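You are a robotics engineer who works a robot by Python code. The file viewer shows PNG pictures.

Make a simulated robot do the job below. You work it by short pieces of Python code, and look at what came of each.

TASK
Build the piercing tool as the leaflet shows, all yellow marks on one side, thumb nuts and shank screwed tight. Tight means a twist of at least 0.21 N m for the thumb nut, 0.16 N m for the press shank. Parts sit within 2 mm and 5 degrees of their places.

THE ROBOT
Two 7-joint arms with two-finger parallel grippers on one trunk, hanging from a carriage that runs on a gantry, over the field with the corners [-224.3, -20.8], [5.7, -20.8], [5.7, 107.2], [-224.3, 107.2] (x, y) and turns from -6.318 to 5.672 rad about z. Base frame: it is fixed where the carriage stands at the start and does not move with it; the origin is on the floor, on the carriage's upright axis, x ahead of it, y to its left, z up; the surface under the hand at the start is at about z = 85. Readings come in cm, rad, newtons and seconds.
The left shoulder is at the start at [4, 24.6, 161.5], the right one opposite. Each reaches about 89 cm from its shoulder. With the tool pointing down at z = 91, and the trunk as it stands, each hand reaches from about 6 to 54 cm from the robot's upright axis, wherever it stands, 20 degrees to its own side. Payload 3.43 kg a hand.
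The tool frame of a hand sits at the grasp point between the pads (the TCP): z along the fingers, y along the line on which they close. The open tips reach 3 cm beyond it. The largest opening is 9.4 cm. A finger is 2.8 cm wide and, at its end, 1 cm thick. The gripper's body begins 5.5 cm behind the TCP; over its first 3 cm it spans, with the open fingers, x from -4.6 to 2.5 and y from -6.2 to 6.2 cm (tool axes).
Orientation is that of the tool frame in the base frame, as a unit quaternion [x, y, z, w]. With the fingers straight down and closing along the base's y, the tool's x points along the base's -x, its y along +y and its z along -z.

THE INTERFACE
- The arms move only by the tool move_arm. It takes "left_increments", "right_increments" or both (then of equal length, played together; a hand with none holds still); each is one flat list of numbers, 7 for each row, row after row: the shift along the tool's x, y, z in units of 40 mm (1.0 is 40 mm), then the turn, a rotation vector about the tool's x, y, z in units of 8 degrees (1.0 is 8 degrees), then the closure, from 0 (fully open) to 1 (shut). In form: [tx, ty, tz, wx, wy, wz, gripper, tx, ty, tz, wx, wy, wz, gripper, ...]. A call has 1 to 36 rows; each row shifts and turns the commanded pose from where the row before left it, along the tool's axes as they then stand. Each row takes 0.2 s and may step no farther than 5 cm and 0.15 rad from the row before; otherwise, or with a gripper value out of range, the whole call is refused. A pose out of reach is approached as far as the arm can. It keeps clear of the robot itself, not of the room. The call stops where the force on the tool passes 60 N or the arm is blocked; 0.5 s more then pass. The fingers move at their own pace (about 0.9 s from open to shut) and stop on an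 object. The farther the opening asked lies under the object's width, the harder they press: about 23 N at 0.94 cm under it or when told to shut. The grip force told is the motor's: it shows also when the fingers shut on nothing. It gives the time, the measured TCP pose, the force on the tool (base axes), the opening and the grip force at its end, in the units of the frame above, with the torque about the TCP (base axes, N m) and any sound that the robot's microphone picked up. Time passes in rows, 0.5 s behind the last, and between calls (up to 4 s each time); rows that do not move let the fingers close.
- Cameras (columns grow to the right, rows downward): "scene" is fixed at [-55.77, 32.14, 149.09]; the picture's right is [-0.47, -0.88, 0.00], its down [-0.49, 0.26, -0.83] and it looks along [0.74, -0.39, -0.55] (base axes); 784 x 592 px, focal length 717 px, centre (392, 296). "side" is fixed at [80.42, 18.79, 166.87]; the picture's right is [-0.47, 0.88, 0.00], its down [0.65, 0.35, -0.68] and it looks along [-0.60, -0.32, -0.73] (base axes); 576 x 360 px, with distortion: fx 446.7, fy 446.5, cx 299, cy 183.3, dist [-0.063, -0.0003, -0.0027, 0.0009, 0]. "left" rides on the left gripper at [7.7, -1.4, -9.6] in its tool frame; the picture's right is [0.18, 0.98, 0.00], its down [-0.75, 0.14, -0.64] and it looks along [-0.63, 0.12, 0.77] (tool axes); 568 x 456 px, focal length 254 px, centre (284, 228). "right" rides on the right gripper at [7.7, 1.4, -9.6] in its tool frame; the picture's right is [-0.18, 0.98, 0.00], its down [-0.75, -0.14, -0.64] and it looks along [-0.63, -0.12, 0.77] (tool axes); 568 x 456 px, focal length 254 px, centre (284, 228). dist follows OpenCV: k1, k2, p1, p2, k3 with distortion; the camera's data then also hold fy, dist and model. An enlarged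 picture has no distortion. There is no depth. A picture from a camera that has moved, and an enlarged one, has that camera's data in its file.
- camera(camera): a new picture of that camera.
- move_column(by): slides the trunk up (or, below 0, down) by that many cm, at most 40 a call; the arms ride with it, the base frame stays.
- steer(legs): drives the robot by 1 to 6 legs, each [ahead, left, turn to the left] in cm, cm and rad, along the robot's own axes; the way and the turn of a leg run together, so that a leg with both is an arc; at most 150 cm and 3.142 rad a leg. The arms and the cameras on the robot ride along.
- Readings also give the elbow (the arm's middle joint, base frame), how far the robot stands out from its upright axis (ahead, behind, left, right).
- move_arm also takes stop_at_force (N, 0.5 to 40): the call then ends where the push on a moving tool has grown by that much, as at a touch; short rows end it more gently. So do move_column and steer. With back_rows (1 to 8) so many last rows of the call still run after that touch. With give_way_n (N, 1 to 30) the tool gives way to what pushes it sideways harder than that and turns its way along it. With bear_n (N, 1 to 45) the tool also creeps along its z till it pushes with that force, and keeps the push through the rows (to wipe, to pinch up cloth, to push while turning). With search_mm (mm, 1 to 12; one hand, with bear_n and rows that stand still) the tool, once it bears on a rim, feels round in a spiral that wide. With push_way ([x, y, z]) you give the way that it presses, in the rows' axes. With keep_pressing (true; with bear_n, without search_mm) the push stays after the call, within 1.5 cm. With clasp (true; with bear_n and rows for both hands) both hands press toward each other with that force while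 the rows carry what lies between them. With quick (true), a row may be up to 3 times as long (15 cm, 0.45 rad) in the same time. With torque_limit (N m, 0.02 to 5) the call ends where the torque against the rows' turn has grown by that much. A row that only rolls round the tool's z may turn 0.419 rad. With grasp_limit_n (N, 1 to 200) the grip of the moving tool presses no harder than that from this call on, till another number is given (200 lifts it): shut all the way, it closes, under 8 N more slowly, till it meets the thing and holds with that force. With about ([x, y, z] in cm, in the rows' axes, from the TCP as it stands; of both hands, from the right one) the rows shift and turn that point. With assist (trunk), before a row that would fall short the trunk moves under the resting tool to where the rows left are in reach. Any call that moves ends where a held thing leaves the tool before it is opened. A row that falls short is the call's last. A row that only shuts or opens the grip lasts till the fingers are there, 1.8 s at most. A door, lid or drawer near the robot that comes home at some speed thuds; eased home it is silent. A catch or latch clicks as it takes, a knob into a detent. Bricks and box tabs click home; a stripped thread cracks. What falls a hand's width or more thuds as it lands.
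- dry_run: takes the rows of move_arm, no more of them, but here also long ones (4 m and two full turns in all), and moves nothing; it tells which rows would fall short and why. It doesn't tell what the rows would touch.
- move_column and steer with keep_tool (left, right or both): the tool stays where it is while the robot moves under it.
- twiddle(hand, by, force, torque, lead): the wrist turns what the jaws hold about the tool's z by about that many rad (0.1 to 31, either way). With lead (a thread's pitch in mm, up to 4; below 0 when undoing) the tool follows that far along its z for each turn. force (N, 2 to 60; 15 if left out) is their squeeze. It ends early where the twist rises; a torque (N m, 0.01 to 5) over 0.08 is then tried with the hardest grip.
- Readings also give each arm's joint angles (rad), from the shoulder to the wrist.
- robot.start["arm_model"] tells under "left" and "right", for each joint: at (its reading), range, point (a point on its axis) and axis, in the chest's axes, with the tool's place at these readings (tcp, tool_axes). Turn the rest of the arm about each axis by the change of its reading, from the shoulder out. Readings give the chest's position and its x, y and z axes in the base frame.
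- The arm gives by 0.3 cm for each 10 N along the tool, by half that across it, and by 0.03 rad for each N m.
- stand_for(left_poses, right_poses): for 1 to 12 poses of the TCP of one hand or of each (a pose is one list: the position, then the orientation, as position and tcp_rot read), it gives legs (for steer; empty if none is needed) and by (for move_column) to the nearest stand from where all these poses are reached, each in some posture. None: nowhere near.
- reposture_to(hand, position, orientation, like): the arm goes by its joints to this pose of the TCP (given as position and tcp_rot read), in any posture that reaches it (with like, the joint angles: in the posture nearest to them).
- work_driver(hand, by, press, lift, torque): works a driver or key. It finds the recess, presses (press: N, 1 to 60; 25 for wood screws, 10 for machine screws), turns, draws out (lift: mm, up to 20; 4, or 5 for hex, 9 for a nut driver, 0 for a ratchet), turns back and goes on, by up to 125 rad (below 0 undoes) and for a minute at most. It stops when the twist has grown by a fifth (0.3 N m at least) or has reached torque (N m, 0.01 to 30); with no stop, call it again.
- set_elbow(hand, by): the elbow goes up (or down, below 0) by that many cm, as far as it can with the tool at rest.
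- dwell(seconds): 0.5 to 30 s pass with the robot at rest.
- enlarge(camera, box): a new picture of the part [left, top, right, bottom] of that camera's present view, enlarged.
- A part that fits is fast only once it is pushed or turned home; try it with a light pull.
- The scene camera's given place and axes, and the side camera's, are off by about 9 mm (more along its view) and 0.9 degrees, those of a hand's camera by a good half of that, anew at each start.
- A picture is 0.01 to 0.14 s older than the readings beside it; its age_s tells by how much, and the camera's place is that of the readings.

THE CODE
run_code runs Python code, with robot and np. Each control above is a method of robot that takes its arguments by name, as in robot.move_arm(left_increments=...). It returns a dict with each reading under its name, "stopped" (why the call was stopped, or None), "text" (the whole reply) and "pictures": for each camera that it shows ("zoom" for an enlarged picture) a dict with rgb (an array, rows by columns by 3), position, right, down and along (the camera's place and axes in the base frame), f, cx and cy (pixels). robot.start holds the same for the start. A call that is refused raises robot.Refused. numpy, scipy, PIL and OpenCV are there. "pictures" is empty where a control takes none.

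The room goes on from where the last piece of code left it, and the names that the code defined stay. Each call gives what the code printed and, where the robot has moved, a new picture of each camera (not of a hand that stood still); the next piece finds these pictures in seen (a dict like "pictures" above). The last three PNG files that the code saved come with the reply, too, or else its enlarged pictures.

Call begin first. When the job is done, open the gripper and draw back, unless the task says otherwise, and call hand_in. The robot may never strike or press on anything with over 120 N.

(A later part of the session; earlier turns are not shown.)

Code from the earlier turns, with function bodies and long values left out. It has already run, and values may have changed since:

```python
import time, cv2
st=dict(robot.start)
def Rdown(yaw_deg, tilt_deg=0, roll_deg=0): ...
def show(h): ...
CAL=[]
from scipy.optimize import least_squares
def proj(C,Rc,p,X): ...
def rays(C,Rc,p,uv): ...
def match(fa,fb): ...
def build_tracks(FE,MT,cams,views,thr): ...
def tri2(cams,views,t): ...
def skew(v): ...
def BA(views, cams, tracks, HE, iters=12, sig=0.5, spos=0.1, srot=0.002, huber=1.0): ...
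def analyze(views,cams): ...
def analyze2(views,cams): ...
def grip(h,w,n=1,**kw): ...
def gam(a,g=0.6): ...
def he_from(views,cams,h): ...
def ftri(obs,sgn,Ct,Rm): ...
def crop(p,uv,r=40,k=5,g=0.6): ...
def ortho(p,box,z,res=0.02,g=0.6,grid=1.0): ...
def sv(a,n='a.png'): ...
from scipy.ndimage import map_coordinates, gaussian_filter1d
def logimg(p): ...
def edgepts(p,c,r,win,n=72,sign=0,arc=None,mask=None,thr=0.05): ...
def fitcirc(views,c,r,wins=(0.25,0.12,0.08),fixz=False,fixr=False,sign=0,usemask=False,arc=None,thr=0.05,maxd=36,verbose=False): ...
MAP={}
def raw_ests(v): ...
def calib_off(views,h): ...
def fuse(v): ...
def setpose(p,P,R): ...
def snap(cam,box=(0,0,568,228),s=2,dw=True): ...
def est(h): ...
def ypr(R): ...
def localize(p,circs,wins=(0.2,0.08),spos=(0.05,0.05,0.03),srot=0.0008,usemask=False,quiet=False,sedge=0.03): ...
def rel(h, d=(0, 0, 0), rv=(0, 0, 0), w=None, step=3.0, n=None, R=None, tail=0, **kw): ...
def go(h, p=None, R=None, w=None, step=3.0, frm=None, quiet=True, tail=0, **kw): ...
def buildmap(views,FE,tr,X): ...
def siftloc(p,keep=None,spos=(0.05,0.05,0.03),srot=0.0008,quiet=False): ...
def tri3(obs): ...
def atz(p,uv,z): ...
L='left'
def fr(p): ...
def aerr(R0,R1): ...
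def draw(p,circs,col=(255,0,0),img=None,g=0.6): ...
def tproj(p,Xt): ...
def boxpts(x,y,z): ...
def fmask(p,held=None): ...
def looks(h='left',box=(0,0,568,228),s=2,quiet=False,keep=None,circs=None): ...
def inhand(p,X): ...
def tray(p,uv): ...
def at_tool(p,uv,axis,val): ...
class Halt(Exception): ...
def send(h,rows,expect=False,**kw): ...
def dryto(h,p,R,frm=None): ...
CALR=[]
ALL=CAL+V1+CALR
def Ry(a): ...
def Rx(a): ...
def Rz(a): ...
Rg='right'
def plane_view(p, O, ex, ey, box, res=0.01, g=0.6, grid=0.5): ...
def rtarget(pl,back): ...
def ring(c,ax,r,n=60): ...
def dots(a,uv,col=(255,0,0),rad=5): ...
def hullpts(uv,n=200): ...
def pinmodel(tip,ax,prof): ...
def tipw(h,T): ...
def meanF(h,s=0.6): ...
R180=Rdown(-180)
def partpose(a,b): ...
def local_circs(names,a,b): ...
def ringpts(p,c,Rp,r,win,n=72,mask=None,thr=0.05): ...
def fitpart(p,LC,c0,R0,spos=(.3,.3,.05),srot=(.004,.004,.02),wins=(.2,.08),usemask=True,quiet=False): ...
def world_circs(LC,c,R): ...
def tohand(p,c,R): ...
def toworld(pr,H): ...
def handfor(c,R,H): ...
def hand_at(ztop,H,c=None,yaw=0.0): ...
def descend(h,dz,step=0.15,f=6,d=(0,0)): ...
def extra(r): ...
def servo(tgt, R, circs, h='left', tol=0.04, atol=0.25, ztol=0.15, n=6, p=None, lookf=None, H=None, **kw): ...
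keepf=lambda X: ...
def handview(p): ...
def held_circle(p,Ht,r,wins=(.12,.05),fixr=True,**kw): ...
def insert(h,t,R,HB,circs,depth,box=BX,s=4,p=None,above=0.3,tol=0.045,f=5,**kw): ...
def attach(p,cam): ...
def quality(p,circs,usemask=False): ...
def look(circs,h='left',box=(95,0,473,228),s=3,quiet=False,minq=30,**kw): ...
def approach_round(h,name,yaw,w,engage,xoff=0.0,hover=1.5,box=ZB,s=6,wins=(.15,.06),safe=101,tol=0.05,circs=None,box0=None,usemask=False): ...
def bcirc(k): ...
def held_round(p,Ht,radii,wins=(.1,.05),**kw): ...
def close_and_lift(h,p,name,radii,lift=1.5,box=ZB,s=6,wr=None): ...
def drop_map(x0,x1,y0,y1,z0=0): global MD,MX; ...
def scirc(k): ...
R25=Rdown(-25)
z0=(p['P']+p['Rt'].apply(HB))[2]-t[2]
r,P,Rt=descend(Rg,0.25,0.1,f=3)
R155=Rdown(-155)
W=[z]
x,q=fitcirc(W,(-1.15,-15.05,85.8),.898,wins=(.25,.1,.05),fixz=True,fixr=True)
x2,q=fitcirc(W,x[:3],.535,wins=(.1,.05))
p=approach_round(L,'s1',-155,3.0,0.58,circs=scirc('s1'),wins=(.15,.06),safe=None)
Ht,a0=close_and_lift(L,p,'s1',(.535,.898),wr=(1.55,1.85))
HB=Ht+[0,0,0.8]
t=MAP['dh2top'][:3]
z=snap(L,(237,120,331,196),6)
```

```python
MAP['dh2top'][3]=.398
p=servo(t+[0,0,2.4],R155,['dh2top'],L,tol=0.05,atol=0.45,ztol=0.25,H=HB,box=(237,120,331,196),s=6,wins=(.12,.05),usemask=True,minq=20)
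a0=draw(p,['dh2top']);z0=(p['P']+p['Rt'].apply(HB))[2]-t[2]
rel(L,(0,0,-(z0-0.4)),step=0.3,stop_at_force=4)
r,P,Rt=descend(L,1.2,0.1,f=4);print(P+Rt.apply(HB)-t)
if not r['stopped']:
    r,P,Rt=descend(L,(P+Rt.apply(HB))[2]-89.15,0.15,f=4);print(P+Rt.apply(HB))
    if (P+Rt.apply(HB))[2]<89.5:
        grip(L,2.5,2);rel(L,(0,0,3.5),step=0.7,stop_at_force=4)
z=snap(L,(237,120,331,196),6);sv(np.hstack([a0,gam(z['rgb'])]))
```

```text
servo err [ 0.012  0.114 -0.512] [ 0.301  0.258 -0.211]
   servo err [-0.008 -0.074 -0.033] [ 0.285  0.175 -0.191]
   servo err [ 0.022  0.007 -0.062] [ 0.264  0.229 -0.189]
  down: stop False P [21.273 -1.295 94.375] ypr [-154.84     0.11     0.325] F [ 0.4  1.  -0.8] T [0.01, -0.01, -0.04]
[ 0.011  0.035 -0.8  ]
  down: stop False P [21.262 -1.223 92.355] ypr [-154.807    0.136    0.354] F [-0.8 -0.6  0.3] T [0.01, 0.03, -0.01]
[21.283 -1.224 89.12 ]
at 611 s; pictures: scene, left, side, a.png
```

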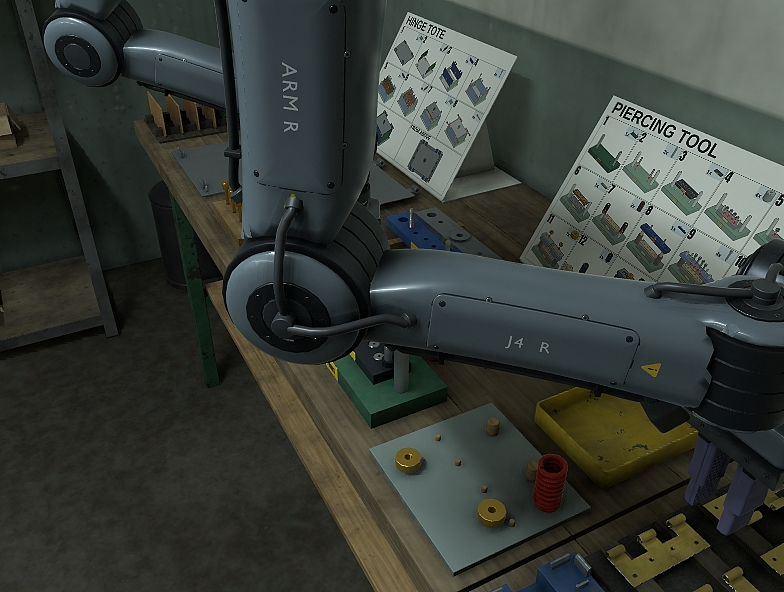

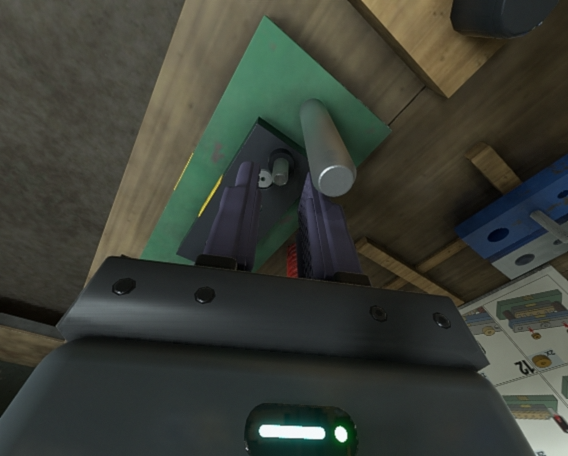

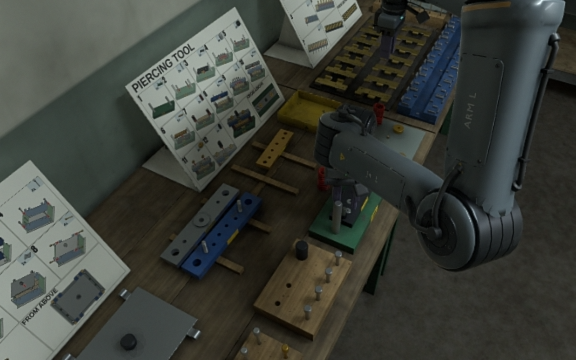

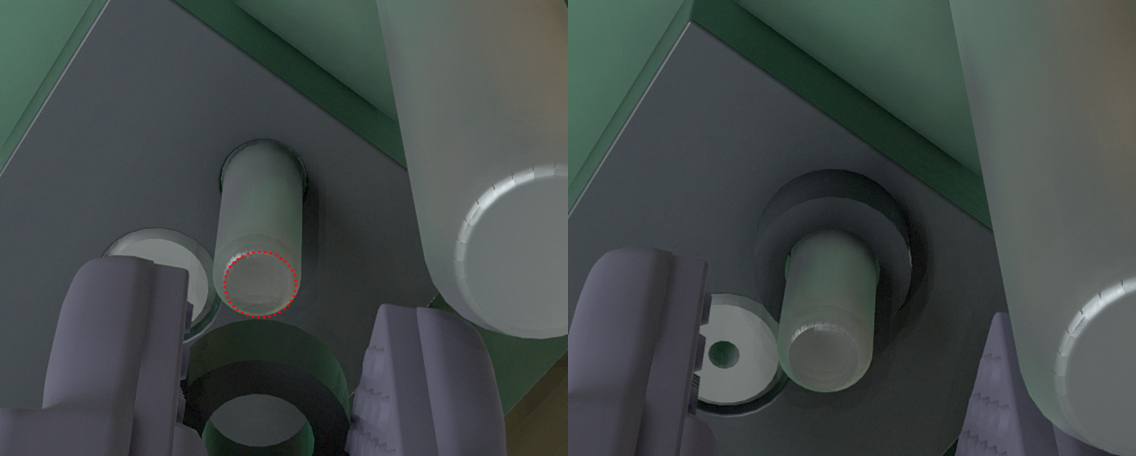

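```python
rel(L,(0,0,6),step=1.5,stop_at_force=5)
BB=['B1','B2','B3','B4'];W=[]
for pp,yw in(([18,-6,102],-125),([12,-6,102],-60)):
    go(L,pp,Rdown(yw));p=looks(L);z=snap(L,(110,0,458,152),4,dw=False);setpose(z,*fr(p));W.append(z)
for k in BB:
    x,q=fitcirc(W,MAP[k][:3],.195,wins=(.14,.05));print(k,x,q,x-MAP[k]);MAP[k]=x
for k in('dh1top','dh2top'):
    x,q=fitcirc(W,MAP[k][:3],.3,wins=(.06,.04),fixz=True);print(k,x,q)
    x,q=fitcirc(W,[*MAP[k][:2],89.86],.9,wins=(.1,.05));print(' ring',x,q)
sv(np.vstack([ortho(W[0],(3,27,-4,1),91.94,0.02),ortho(W[1],(3,27,-4,1),91.94,0.02),ortho(CALR[8],(-2,22,-31,-22),86.18,0.02)]))
STR=['st_a','st1','st2','st3','st4','st_b'];c,yw=partpose('st_a','st_b');print(c,yw);LSTR=local_circs(STR,'st_a','st_b');print(np.array(LSTR))
go(L,[10,-20,100],Rdown(-140),w=5.2)
print(dryto(L,[c[0],c[1],89.3],Rdown(-180+yw)))
```

```text
sift 201 med 0.58 corr [0.009 0.008 0.049] [-0.004  0.04   0.048] -> P [ 18.054  -6.069 102.044] ypr [-125.099    0.225    0.148]
  sift 83 med 0.72 corr [0.049 0.006 0.061] [-0.013 -0.018  0.01 ] -> P [ 12.106  -5.95  102.185] ypr [-60.014  -0.112  -0.129]
B1 [11.084 -1.06  89.045  0.193] (144, 144, 0.0011) [ 0.032  0.004  0.044 -0.006]
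B2 [13.779 -1.681 89.05   0.193] (144, 144, 0.0009) [ 0.024  0.005  0.049 -0.005]
B3 [16.584 -1.618 89.053  0.194] (144, 144, 0.0012) [ 0.016  0.005  0.049 -0.005]
B4 [19.303 -1.    89.058  0.192] (144, 144, 0.0021) [ 0.007  0.004  0.054 -0.006]
dh1top [ 9.093 -1.414 91.94   0.343] (81, 83, 0.0096)
 ring [ 9.088 -1.41  89.831  0.894] (89, 92, 0.0026)
dh2top [21.307 -1.333 91.94   0.301] (35, 40, 0.0118)
 ring None None
[  6.889 -26.95   87.161] 3.6810956825263057
[[-6.09   0.     0.     0.55 ]
 [-4.094  0.292 -0.     0.452]
 [-1.402 -0.304 -0.     0.452]
 [ 1.395 -0.308 -0.     0.448]
 [ 4.092  0.301 -0.     0.446]
 [ 6.09  -0.    -0.     0.544]]
every row is in reach
at 621 s; pictures: scene, left, side, a.png
```

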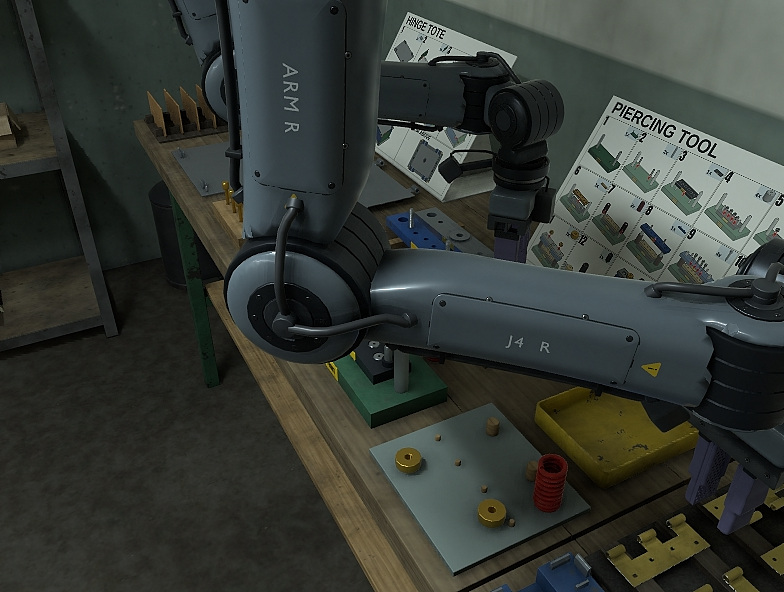

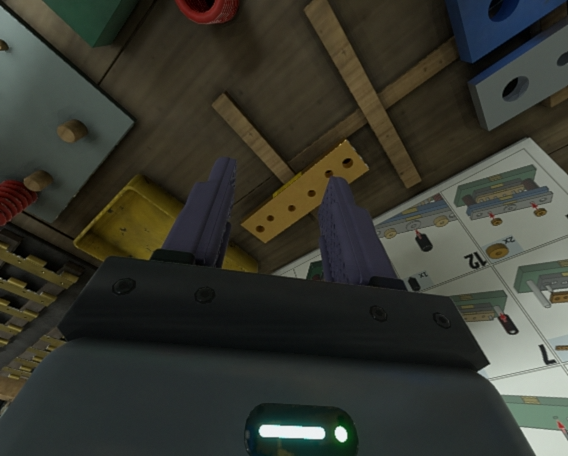

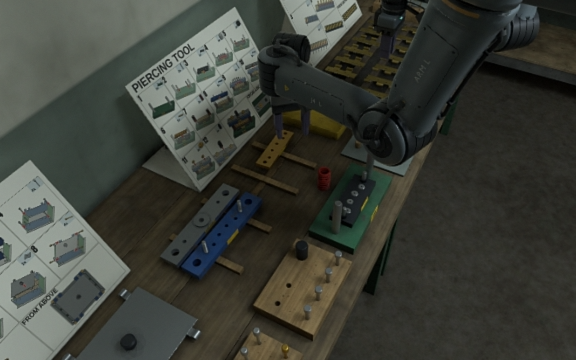

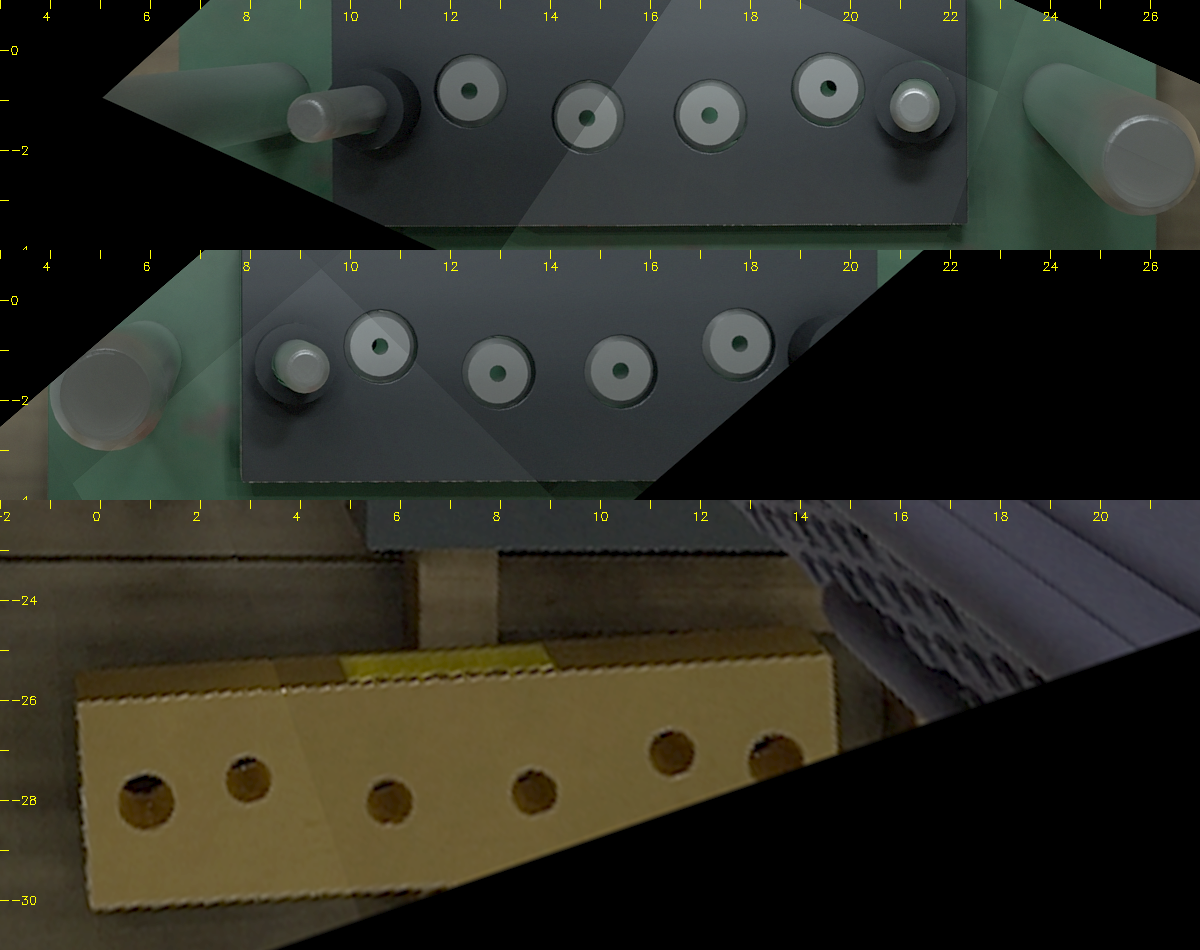

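```python
x,q=fitcirc(W[:1],[21.27,-1.13,91.94],.36,wins=(.1,.05),fixz=True);print(x,q);MAP['dh2top']=np.r_[x[:3],.355]
MAP['dh1top']=np.array([9.09,-1.40,91.94,.355])
def approach_plate(h,names,a,b,ztip,w,yaw0=-180,hover=1.3,xoff=0.0,yoff=0.0,box=(95,0,473,228),s=3,tol=0.06,zsafe=96):
    c,yw=partpose(a,b);R=Rdown(yaw0+yw);c=c+Rz(yw).apply([xoff,yoff,0]);Hp=np.array([0,0,3.])
    go(h,[c[0],c[1],zsafe],R,w=w)
    p=look(names,h,usemask=True,box=box,s=s)
    t=np.array([c[0],c[1],c[2]+hover]);rel(h,t-p['P']-p['Rt'].apply(Hp),R=p['Rt'],stop_at_force=5)
    p=servo(t,R,names,h,tol=0.08,atol=0.3,ztol=0.25,usemask=True,H=Hp,box=box,s=s)
    t=np.array([c[0],c[1],ztip]);rel(h,t-p['P']-p['Rt'].apply(Hp),R=p['Rt'],step=0.3,stop_at_force=3)
    p=servo(t,R,names,h,tol=tol,atol=0.6,ztol=0.06,usemask=True,H=Hp,box=box,s=s,n=3)
    return p
p=approach_plate(L,STR,'st_a','st_b',86.34,5.0)
c,yw=partpose('st_a','st_b');H=tohand(p,c,Rz(yw));print(H[0])
sv(draw(p,STR)[:,280:900])
```

```text
[21.285 -1.138 91.94   0.289] (61, 62, 0.001)
  loc 6 circles, inl 261/362 corr [-0.022  0.097 -0.013] [ 0.012 -0.005  0.007] -> P [  6.958 -26.882  96.022] ypr [-176.063   -0.173   -0.261]
   servo err [-0.124 -0.05   0.044] [-0.224 -0.248 -0.203]
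   servo err [ 0.059 -0.004 -0.026] [-0.252 -0.214 -0.236]
   servo err [-0.038 -0.006 -0.033] [-0.209 -0.244 -0.206]
[-0.042 -0.     2.212]
at 630 s; pictures: scene, left, side, a.png
```

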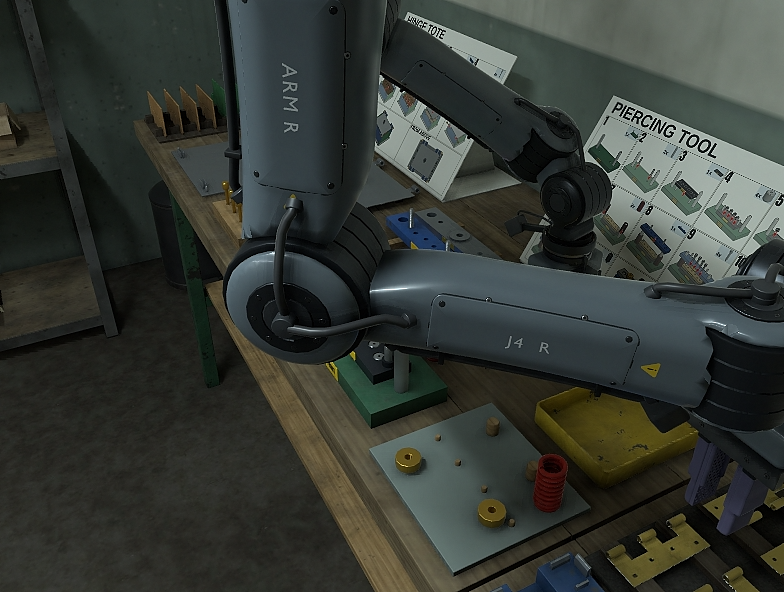

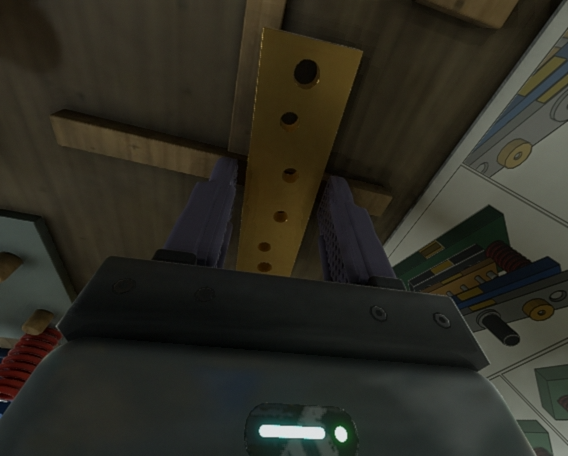

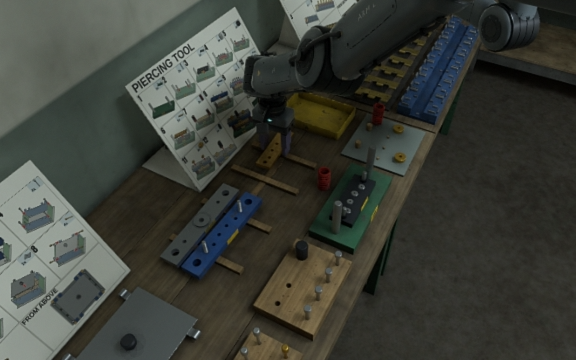

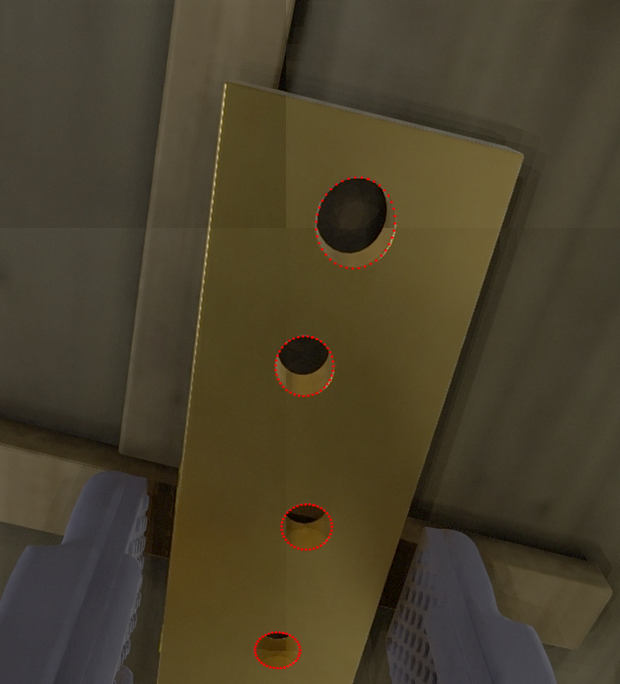

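```python
def grab_plate(h,LC,H,wr,lift=1.0):
    grip(h,0,2);show(h);assert wr[0]<st[h+'_grip_width']<wr[1]
    rel(h,(0,0,lift),step=0.25);print('  load',meanF(h),st[h+'_wrist_torque'])
    p=snap(h,(189,0,378,228),3)
    cw,Rw=fitpart(p,LC,*toworld(fr(p),H),srot=(.002,.004,.02));H=tohand(p,cw,Rw);print('  in hand',H[0],np.degrees((H[1]*Rdown(-180)).as_rotvec()))
    return H,draw(p,world_circs(LC,cw,Rw))
H,a0=grab_plate(L,LSTR,H,(3.8,4.1))
drop_map(-1,15,-30,-24.3,86.5)
cT,ywT=partpose('dh1top','dh2top');print(cT,ywT)
tg,Rt=hand_at(95.2,H,cT,ywT-0.3)
go(L,[7,-26,tg[2]],Rdown(-176),step=1.5)
go(L,[tg[0],-11,tg[2]],Rt,step=1.5)
go(L,tg,Rt,step=1,stop_at_force=5)
tg,Rt=hand_at(93.4,H,cT,ywT-0.3)
P,R=est(L);rel(L,tg-P,R=R,step=.5,stop_at_force=4)
p=looks()
z=snap(L,(260,38,354,114),6,dw=False);setpose(z,*fr(p))
cw,Rw=toworld(fr(p),H);print(tg-p['P'],aerr(p['Rt'],Rt))
WC=world_circs(LSTR,cw,Rw)
a=draw(z,[WC[-1],WC[-1]-[0,0,1.0,0]],g=0.5);draw(z,['dh2top'],(255,255,0),a)
print(fitcirc([z],MAP['dh2top'][:3],.355,fixz=True,fixr=True,wins=(.1,.05)),MAP['dh2top'])
sv(a)
```

```text
left t 630.9 p [  7.03 -26.97  89.32] ypr [-176.101   -0.221   -0.237] F [-1.0, -0.5, -0.2] T [-0.09, -0.01, -0.02] w 3.97 gf 23.0 stop None
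  load [-0.5 -0.7 -4.4] [-0.01, 0.03, -0.01]
  part 4 circ inl 234/268 corr [-0.018  0.015 -0.005] [ 0.011  0.037 -0.098]
  in hand [-0.058 -0.016  2.217] [-0.211  0.195  0.304]
[15.188 -1.269 91.94 ] 1.2289035547600204
  sift 13 med 0.61 corr [0.045 0.054 0.031] [-0.008 -0.005 -0.011] -> P [15.337 -1.286 95.665] ypr [-178.932   -0.136   -0.279]
[-0.083 -0.006 -0.048] [-0.069  0.057  0.165]
(array([21.289, -1.121, 91.94 ,  0.355]), (71, 72, 0.0045)) [21.285 -1.138 91.94   0.355]
at 643 s; pictures: scene, left, side, a.png
```

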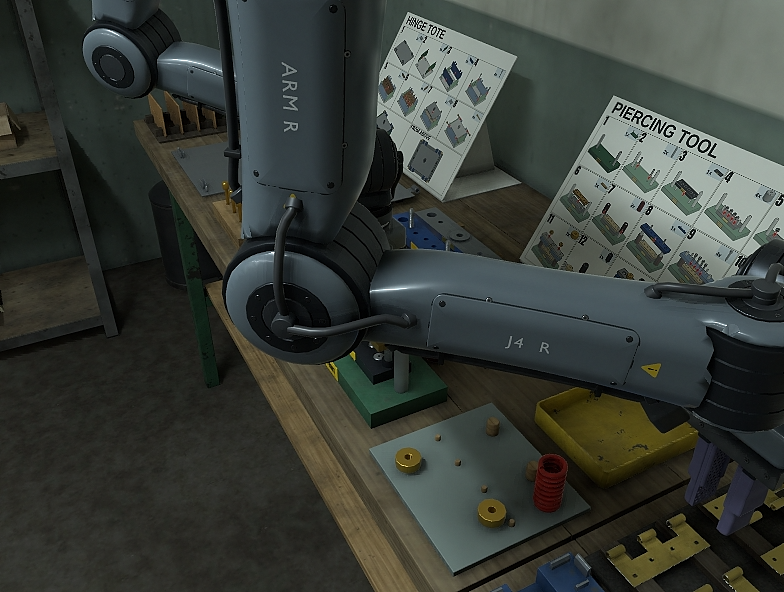

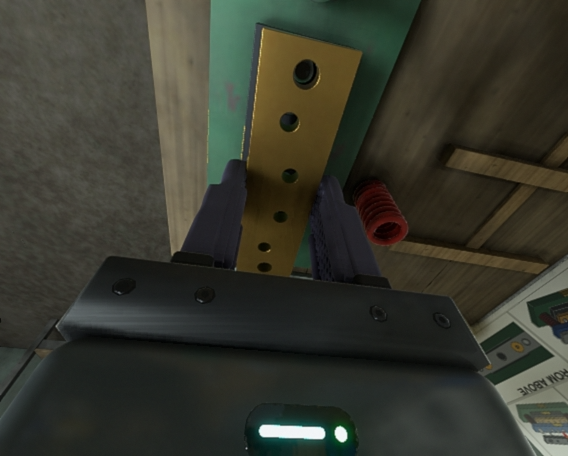

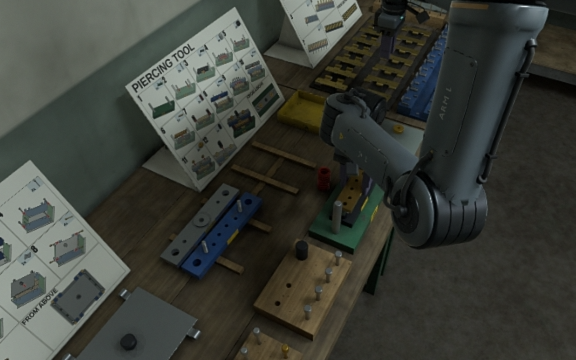

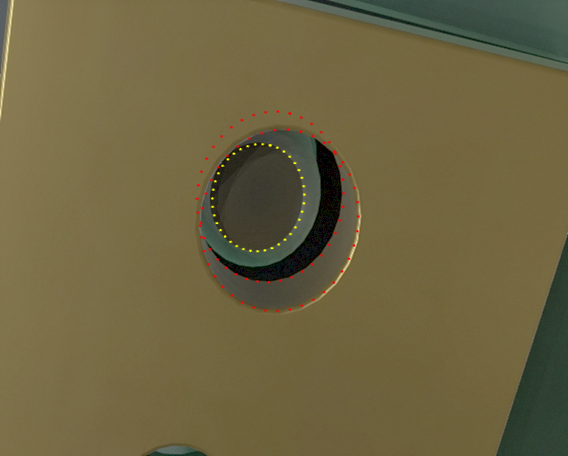

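```python
p=servo(tg,Rt,['dh2top'],L,tol=0.05,atol=0.3,ztol=0.2,p=p,box=(260,38,354,114),s=6,n=5,wins=(.1,.04))
r,P,R=descend(L,1.4,0.1,f=4);cw,Rw=toworld((P,R),H);print(cw)
assert cw[2]<92.3
def plate_now(LC,h=L):
    p=looks(h,quiet=True);cw,Rw=fitpart(p,LC,*toworld(fr(p),H),srot=(.002,.002,.01),spos=(.1,.1,.03),quiet=True);print('  plate',cw,np.degrees(Rw.as_rotvec()),'F',st[h+'_ft_force'],'T',st[h+'_wrist_torque']);return p,cw,Rw
p,cw,Rw=plate_now(LSTR)
tg,Rt=hand_at(91.4,H,[15.19,-1.37],0.1)
go(L,tg,Rt,frm=fr(p),step=0.15,stop_at_force=6)
p,cw,Rw=plate_now(LSTR)
sv(draw(p,world_circs(LSTR,cw,Rw))[:,300:850])
```

```text
servo err [-0.083 -0.006 -0.048] [-0.069  0.057  0.165]
   servo err [0.053 0.044 0.108] [-0.082  0.064  0.184]
   servo err [ 0.012 -0.044  0.039] [-0.039  0.125  0.121]
  down: stop False P [15.264 -1.356 94.237] ypr [-178.943   -0.068   -0.228] F [-0.9 -0.1 -4.3] T [0.03, -0.01, 0.02]
[15.202 -1.332 92.02 ]
  plate [15.174 -1.251 92.041] [ 0.043 -0.136  0.826] F [-0.1, 0.1, -5.7] T [-0.04, 0.0, -0.03]
  plate [15.132 -1.235 91.344] [ 0.135 -0.189  0.344] F [0.4, 0.0, -4.7] T [-0.01, 0.04, -0.04]
at 651 s; pictures: scene, left, side, a.png
```

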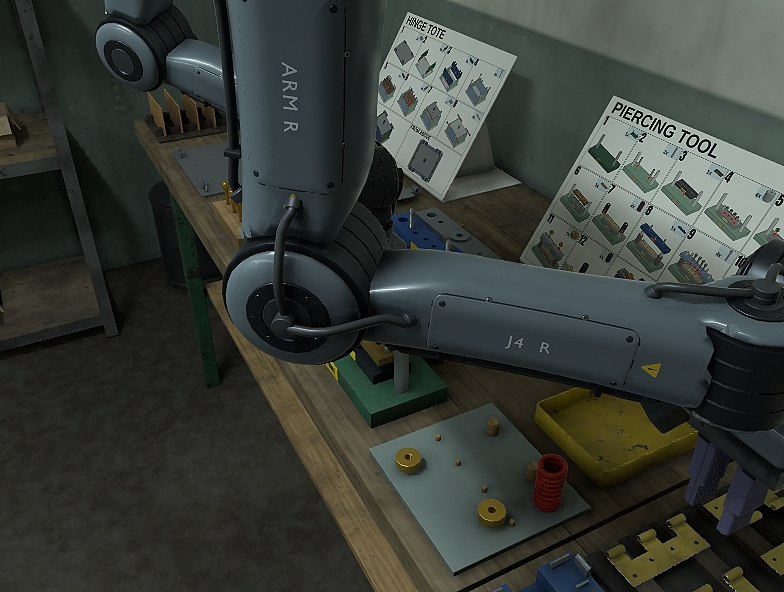

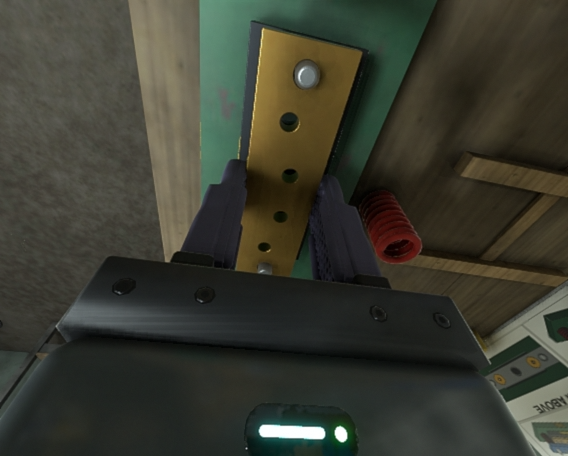

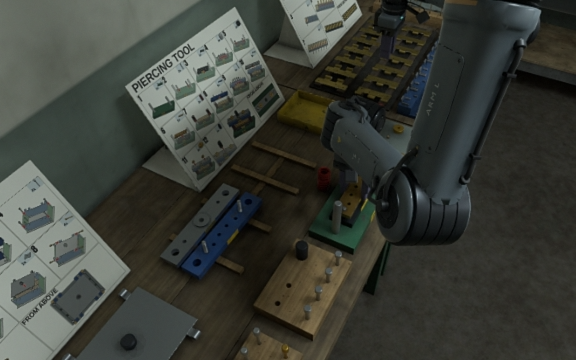

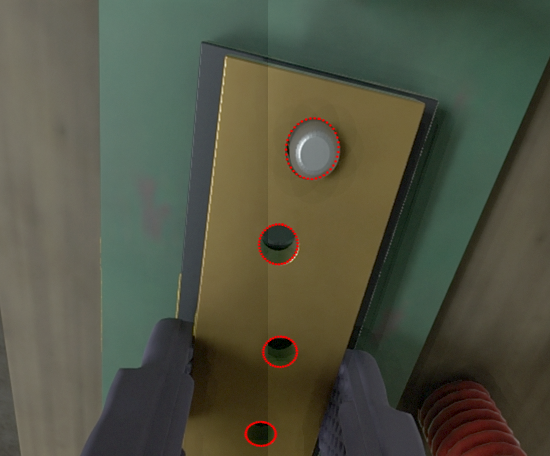

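```python
def linepts(p,A,B,win=0.25,n=40,mask=None,thr=0.05):
    A=np.array(A,float);B=np.array(B,float);u=(B-A)/np.linalg.norm(B-A);nv=np.cross([0,0,1],u)
    Pw=(A+np.linspace(0,1,n)[:,None]*(B-A))[:,None]+np.linspace(-win,win,41)[None,:,None]*nv
    ok=(((Pw[:,20]-p['C'])@p['R'])[:,2]>2);uv=proj(p['C'],p['R'],p,Pw);Lg=logimg(p);Hh,Ww=Lg.shape[:2]
    ok&=((uv[...,0]>1)&(uv[...,0]<Ww-2)&(uv[...,1]>1)&(uv[...,1]<Hh-2)).all(1)
    if mask is not None: ok&=mask[np.clip(uv[:,20,1].astype(int),0,Hh-1),np.clip(uv[:,20,0].astype(int),0,Ww-1)]>0
    out=[]
    for i in np.where(ok)[0]:
        pr=np.stack([map_coordinates(Lg[...,k],[uv[i,:,1],uv[i,:,0]],order=1) for k in range(3)],-1)
        g_=(pr[:,1]-pr[:,0]);pxs=np.linalg.norm(uv[i,-1]-uv[i,0])/40   # greenness
        s=abs(gaussian_filter1d(g_,max(1,1.0/pxs),order=1,mode='nearest'))/pxs;k=int(s.argmax())
        if k<2 or k>38 or s[k]<thr: continue
        a,b,c=s[k-1:k+2];kk=k+.5*(a-c)/(a-2*b+c-1e-12);out.append([np.interp(kk,np.arange(41),uv[i,:,0]),np.interp(kk,np.arange(41),uv[i,:,1])])
    return np.array(out).reshape(-1,2)
def lineoff(p,A,B,**kw):
    e=linepts(p,A,B,mask=fmask(p),**kw)
    if len(e)<5: return None
    d=rays(p['C'],p['R'],p,e);return p['C']+d*((A[2]-p['C'][2])/d[:,2])[:,None]
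ZBT=87.45
for nm,A,B,ax in [('front',(4,4.11,ZBT),(26.5,4.11,ZBT),1),('back',(4,-6.89,ZBT),(26.5,-6.89,ZBT),1),('left',(3.19,-6,ZBT),(3.19,3.5,ZBT),0),('right',(27.19,-6,ZBT),(27.19,3.5,ZBT),0)]:
    out=[]
    for v in ALL:
        if (v['C'][ax]-A[ax])*(15.19 -A[0] if ax==0 else -1.39-A[1])<=0: continue
        Q=lineoff(v,A,B)
        if Q is not None and len(Q)>10: out.append(round(float(np.median(Q[:,ax])),3))
    print(nm,out)
for A,B in[((14,4.11,ZBT),(23,4.11,ZBT)),((14,-6.89,ZBT),(23,-6.89,ZBT))]:
    Q=lineoff(p,A,B);print(len(Q),np.polyfit(Q[:,0]-18,Q[:,1],1),np.median(Q[:,1]))
sv(np.zeros((8,8,3),np.uint8))
```

```text
front [4.098, 4.086, 4.08, 4.098, 4.089, 4.082, 4.096, 4.085, 4.092]
back [-6.962, -6.979, -6.948, -6.96, -6.968, -6.983, -6.963, -6.96, -6.966, -6.978, -6.971, -6.926, -6.918, -6.922, -6.922, -6.937]
left [3.239, 3.222, 3.264, 3.248, 3.253, 3.242, 3.239, 3.186, 3.222, 3.212]
right [27.166, 27.157, 27.145, 27.164, 27.158, 27.16, 27.166, 27.159, 27.169, 27.19, 27.153, 27.154]
38 [0.004 4.096] 4.102425255694701
39 [-0.002 -6.914] -6.918586067226127
at 651 s; pictures: a.png
```

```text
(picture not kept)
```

```python
for i in range(4):
    e=np.array([15.19,-1.385])-cw[:2]
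    if np.hypot(*e)<0.045: break
    rel(L,(e[0],e[1],max(-0.15,91.0-cw[2])),R=p['Rt'],stop_at_force=8);p,cw,Rw=plate_now(LSTR)
r,P,R=descend(L,cw[2]-90.6,0.07,f=4);p,cw,Rw=plate_now(LSTR)
sv(draw(p,world_circs(LSTR,cw,Rw))[:,300:850])
```

```text
few matches 6
  plate [15.214 -1.454 91.074] [ 0.14  -0.113  0.186] F [1.0, -0.4, -3.7] T [0.01, -0.03, -0.02]
  plate [15.209 -1.398 91.041] [ 0.117 -0.101  0.308] F [0.2, 0.1, -4.2] T [-0.02, -0.04, -0.02]
   >> stopped in row 6 (left hand): the force on the t
  down: stop True P [15.218 -1.5   93.03 ] ypr [-179.431   -0.217   -0.269] F [ 0.   0.5 -3.9] T [-0.02, 0.03, 0.0]
  plate [15.222 -1.381 90.856] [0.085 0.005 0.412] F [0.3, 0.2, -3.8] T [-0.02, 0.05, 0.02]
at 656 s; pictures: scene, left, side, a.png
```

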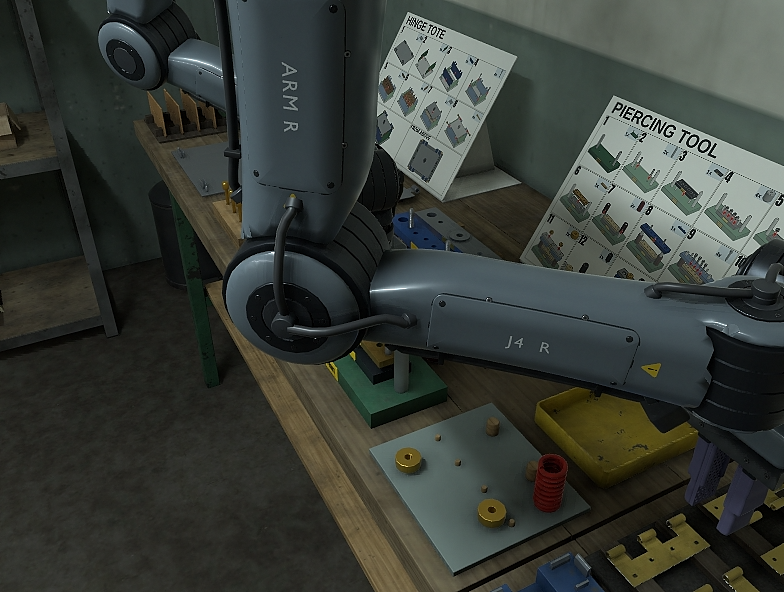

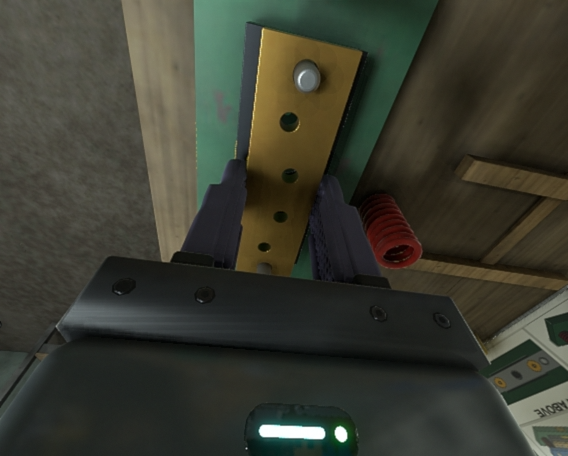

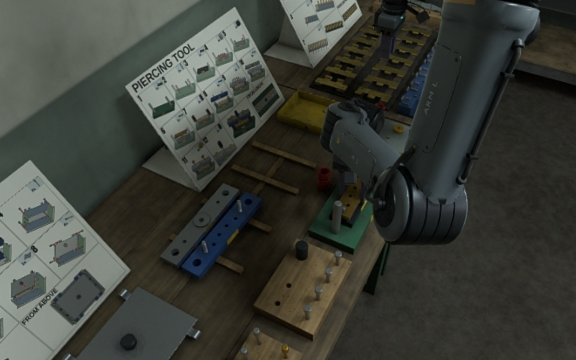

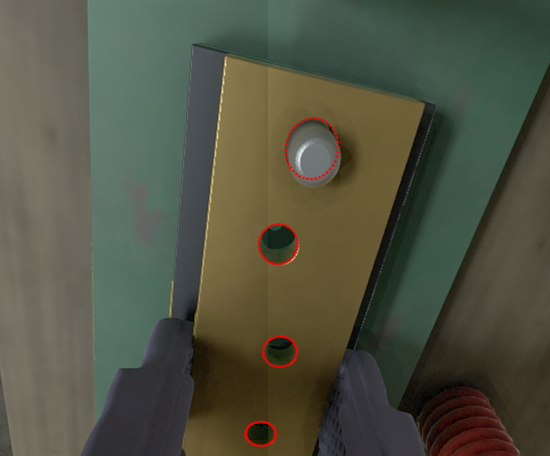

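```python
grip(L,5.2,2);rel(L,(0,0,4),step=1,stop_at_force=4);rel(L,(0,0,5),step=2)
W=[]
for pp,yw in(([18,-7,103],-120),([11,-7,103],-65),([14,-9,101],-90)):
    go(L,pp,Rdown(yw),w=9.4);p=looks(L);z=snap(L,(60,0,508,200),3,dw=False);setpose(z,*fr(p));W.append(z)
    if yw!=-90:
        cS,RS=fitpart(z,LSTR[1:5],[15.2,-1.38,90.85],Rz(0.3),spos=(.3,.3,.05));print(cS,np.degrees(RS.as_rotvec()))
for i in range(4):
    x,q=fitcirc(W,cS+RS.apply(LSTR[i+1][:3]),.445,usemask=True,wins=(.12,.06));MAP['S%d'%(i+1)]=x;print(x,q)
for k in('pil1','pil2'):
    for r_ in(.62,.72):
        x,q=fitcirc(W,[5.59 if k=='pil1' else 24.79,-1.39,97.15],r_,wins=(.07,.04),usemask=True);print(k,r_,x,q)
sv(np.hstack([ortho(w,(9.5,15.5,-12.5,-6.5),91.0,0.015) for w in W]))
```

```text
sift 195 med 0.54 corr [ 0.005  0.031 -0.034] [-0.004  0.006 -0.012] -> P [ 17.958  -7.118 102.957] ypr [-120.228   -0.121   -0.052]
  part 4 circ inl 264/288 corr [ 0.011 -0.02  -0.062] [ 0.074 -0.042  0.077]
[15.211 -1.4   90.788] [ 0.074 -0.042  0.377]
  sift 94 med 0.53 corr [-0.012  0.027 -0.006] [ 0.025 -0.012  0.016] -> P [ 11.074  -6.783 103.006] ypr [-64.989  -0.262   0.048]
  part 4 circ inl 281/288 corr [ 0.004 -0.012 -0.021] [ 0.077 -0.017  0.111]
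[15.204 -1.392 90.829] [ 0.077 -0.018  0.411]
  sift 166 med 0.45 corr [0.028 0.033 0.   ] [0.024 0.027 0.028] -> P [ 13.851  -9.027 101.038] ypr [-89.842   0.391   0.006]
[11.11  -1.135 90.783  0.447] (189, 197, 0.0044)
[13.817 -1.714 90.802  0.447] (203, 216, 0.0044)
[16.613 -1.689 90.807  0.449] (210, 216, 0.0043)
[19.3   -1.068 90.824  0.448] (210, 216, 0.0042)
pil1 0.62 [ 5.591 -1.401 97.03   0.676] (102, 103, 0.0039)
pil1 0.72 [ 5.591 -1.401 97.031  0.677] (101, 102, 0.0036)
pil2 0.62 None None
pil2 0.72 None None
at 668 s; pictures: scene, left, side, a.png
```

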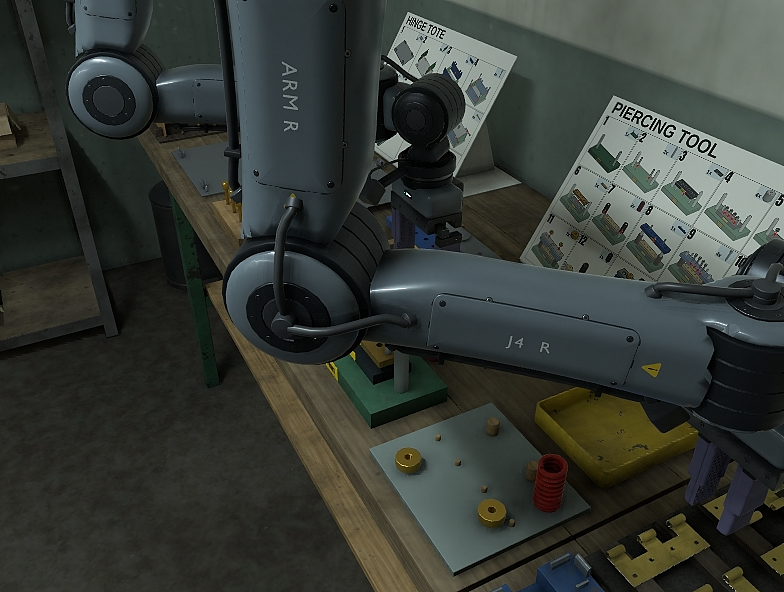

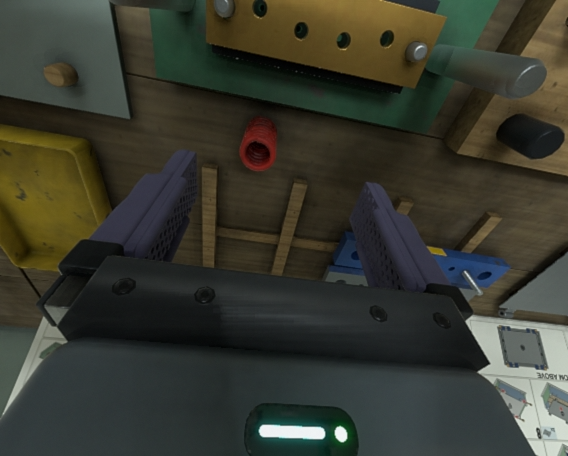

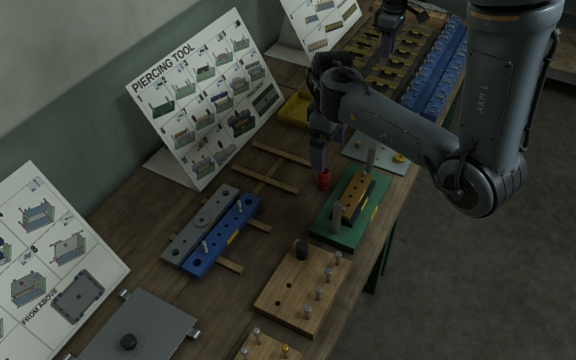

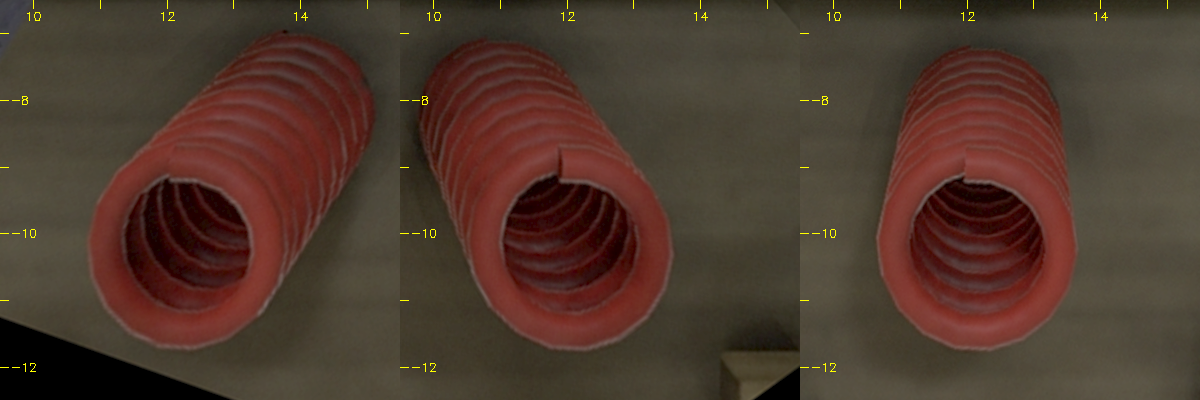

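```python
def redmask(p):
    a=p['rgb'].astype(np.float32)+3;return cv2.GaussianBlur(np.log(a[...,0])-np.log(a[...,1]),(0,0),0.8)
def cylpts(p,c,r,z0,z1,feat,win=0.4,n=30,mask=None,thr=0.05):
    c=np.array(c[:2],float);v=c-p['C'][:2];D=np.linalg.norm(v);out=[]
    if D<r*1.6: return np.zeros((0,2))
    Hh,Ww=feat.shape
    for sg in(-1,1):
        a=np.arctan2(-v[1],-v[0])+sg*np.arccos(r/D);nv=np.array([np.cos(a),np.sin(a),0])
        for z_ in np.linspace(z0,z1,n):
            Pw=np.array([*c,z_])+(r+np.linspace(-win,win,41))[:,None]*nv
            if ((Pw[20]-p['C'])@p['R'])[2]<2: continue
            uv=proj(p['C'],p['R'],p,Pw)
            if not((uv[:,0]>1)&(uv[:,0]<Ww-2)&(uv[:,1]>1)&(uv[:,1]<Hh-2)).all(): continue
            if mask is not None and not mask[uv[:,1].astype(int),uv[:,0].astype(int)].all(): continue
            pxs=np.linalg.norm(uv[-1]-uv[0])/40;s=-gaussian_filter1d(map_coordinates(feat,[uv[:,1],uv[:,0]],order=1),max(1,1/pxs),order=1,mode='nearest')/pxs;k=int(s.argmax())
            if 1<k<39 and s[k]>thr: out.append(uv[k])
    return np.array(out).reshape(-1,2)
def fitcyl(views,c,r,z0,z1,featf=redmask,fixr=False,usemask=True):
    x=np.array([c[0],c[1],r],float);Fs=[featf(p) for p in views]
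    for win in(.5,.2):
        O=[];Dd=[]
        for p,F in zip(views,Fs):
            if np.linalg.norm(p['C'][:2]-x[:2])>24: continue
            e=cylpts(p,x,x[2],z0,z1,F,win,mask=fmask(p) if usemask else None)
            if len(e)>5: Dd.append(rays(p['C'],p['R'],p,e)[:,:2]);O.append(np.tile(p['C'][:2],(len(e),1)))
        O=np.vstack(O);Dd=np.vstack(Dd);Dd/=np.linalg.norm(Dd,axis=1,keepdims=True)
        def res(y):
            w=y[:2]-O;return abs(w[:,0]*Dd[:,1]-w[:,1]*Dd[:,0])-(r if fixr else y[2])
        s=least_squares(res,x,loss='cauchy',f_scale=.05);x=s.x
    return x,(len(O),float(np.median(abs(res(x)))))
sp1,q=fitcyl(ALL+W,(12.13,-10.2),1.48,86,90);print(sp1,q)
sp2,q=fitcyl(ALL,(-16.2,-7.3),1.48,86.8,90.8);print(sp2,q)
print(fitcirc(W,[*sp1[:2],90.7],1.0,wins=(.2,.1)))
sv(np.hstack([ortho(v,(-19.5,-13,-10.5,-4),91.5,0.02) for v in (CAL[20],CALR[1],CALR[-1],CALR[11])]))
```

```text
[ 12.132 -10.317   1.486] (1421, 0.02120170718274017)
[-16.522  -7.48    1.493] (405, 0.017000659016596087)
(array([ 12.124, -10.372,  90.63 ,   1.009]), (132, 216, 0.0229))
at 668 s; pictures: a.png
```

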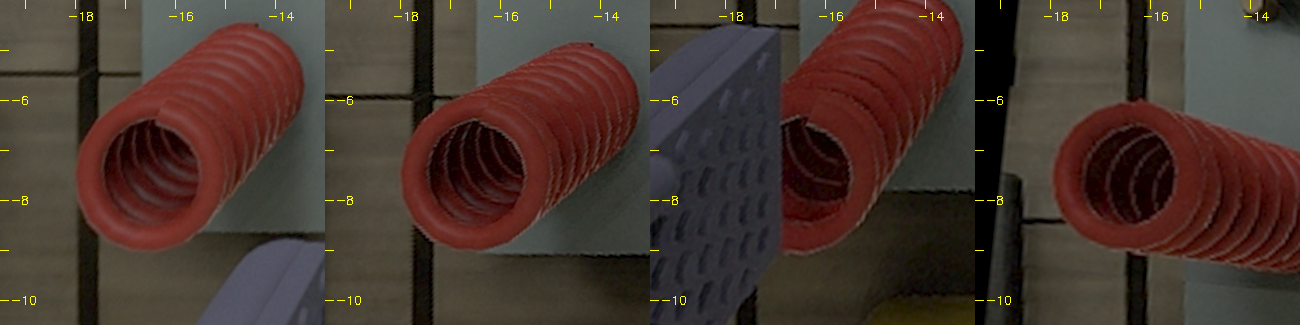

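```python
def spring_in_hand(p,Ht,z0=1.0,z1=5.4,usemask=True):
    q=handview(p);c=Rdown(0).apply(Ht)
    x,qq=fitcyl([q],c,1.488,-z1,-z0,fixr=True,usemask=usemask);return Rdown(0).inv().apply([x[0],x[1],0])[:2],qq
def sprdraw(p,Hxy,ztop=0.0):
    a=gam(p['rgb']).copy()
    return dots(a,tproj(p,np.vstack([ring([Hxy[0],Hxy[1],ztop+0.35],[0,0,1],1.0,40),ring([Hxy[0],Hxy[1],ztop+0.35],[0,0,1],1.49,40),ring([Hxy[0],Hxy[1],ztop+5.7],[0,0,1],1.49,40)])),(255,255,0))
go(L,[sp1[0],sp1[1],100],R180,w=4.4)
print(dryto(L,[24.79,-1.39,105],R180))
p=looks();rel(L,np.array([sp1[0],sp1[1],95.2])-p['P'],R=p['Rt'],stop_at_force=4)
p=looks();print(aerr(p['Rt'],R180));rel(L,np.array([sp1[0],sp1[1],91.0])-p['P'],R=p['Rt'],step=.6,stop_at_force=3)
p=looks();Ht=inhand(p,[sp1[0],sp1[1],91.0]);print(Ht,aerr(p['Rt'],R180))
z=snap(L,(213,130,355,244),4,dw=False);sv(sprdraw(z,Ht,Ht[2]))
```

```text
every row is in reach
  sift 87 med 0.44 corr [0.    0.008 0.013] [ 0.002  0.004 -0.019] -> P [ 12.194 -10.186  99.976] ypr [-179.862    0.089    0.162]
  sift 53 med 0.45 corr [-0.064  0.018  0.04 ] [ 0.003  0.001 -0.038] -> P [ 11.96  -10.311  95.328] ypr [-179.856    0.118    0.156]
[ 0.155  0.118 -0.144]
  sift 24 med 1.02 corr [0.039 0.04  0.025] [-0.002 -0.007 -0.004] -> P [ 12.325 -10.395  91.   ] ypr [-179.783    0.036    0.236]
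[-0.193 -0.079 -0.   ] [ 0.236  0.036 -0.217]
at 677 s; pictures: scene, left, side, a.png
```

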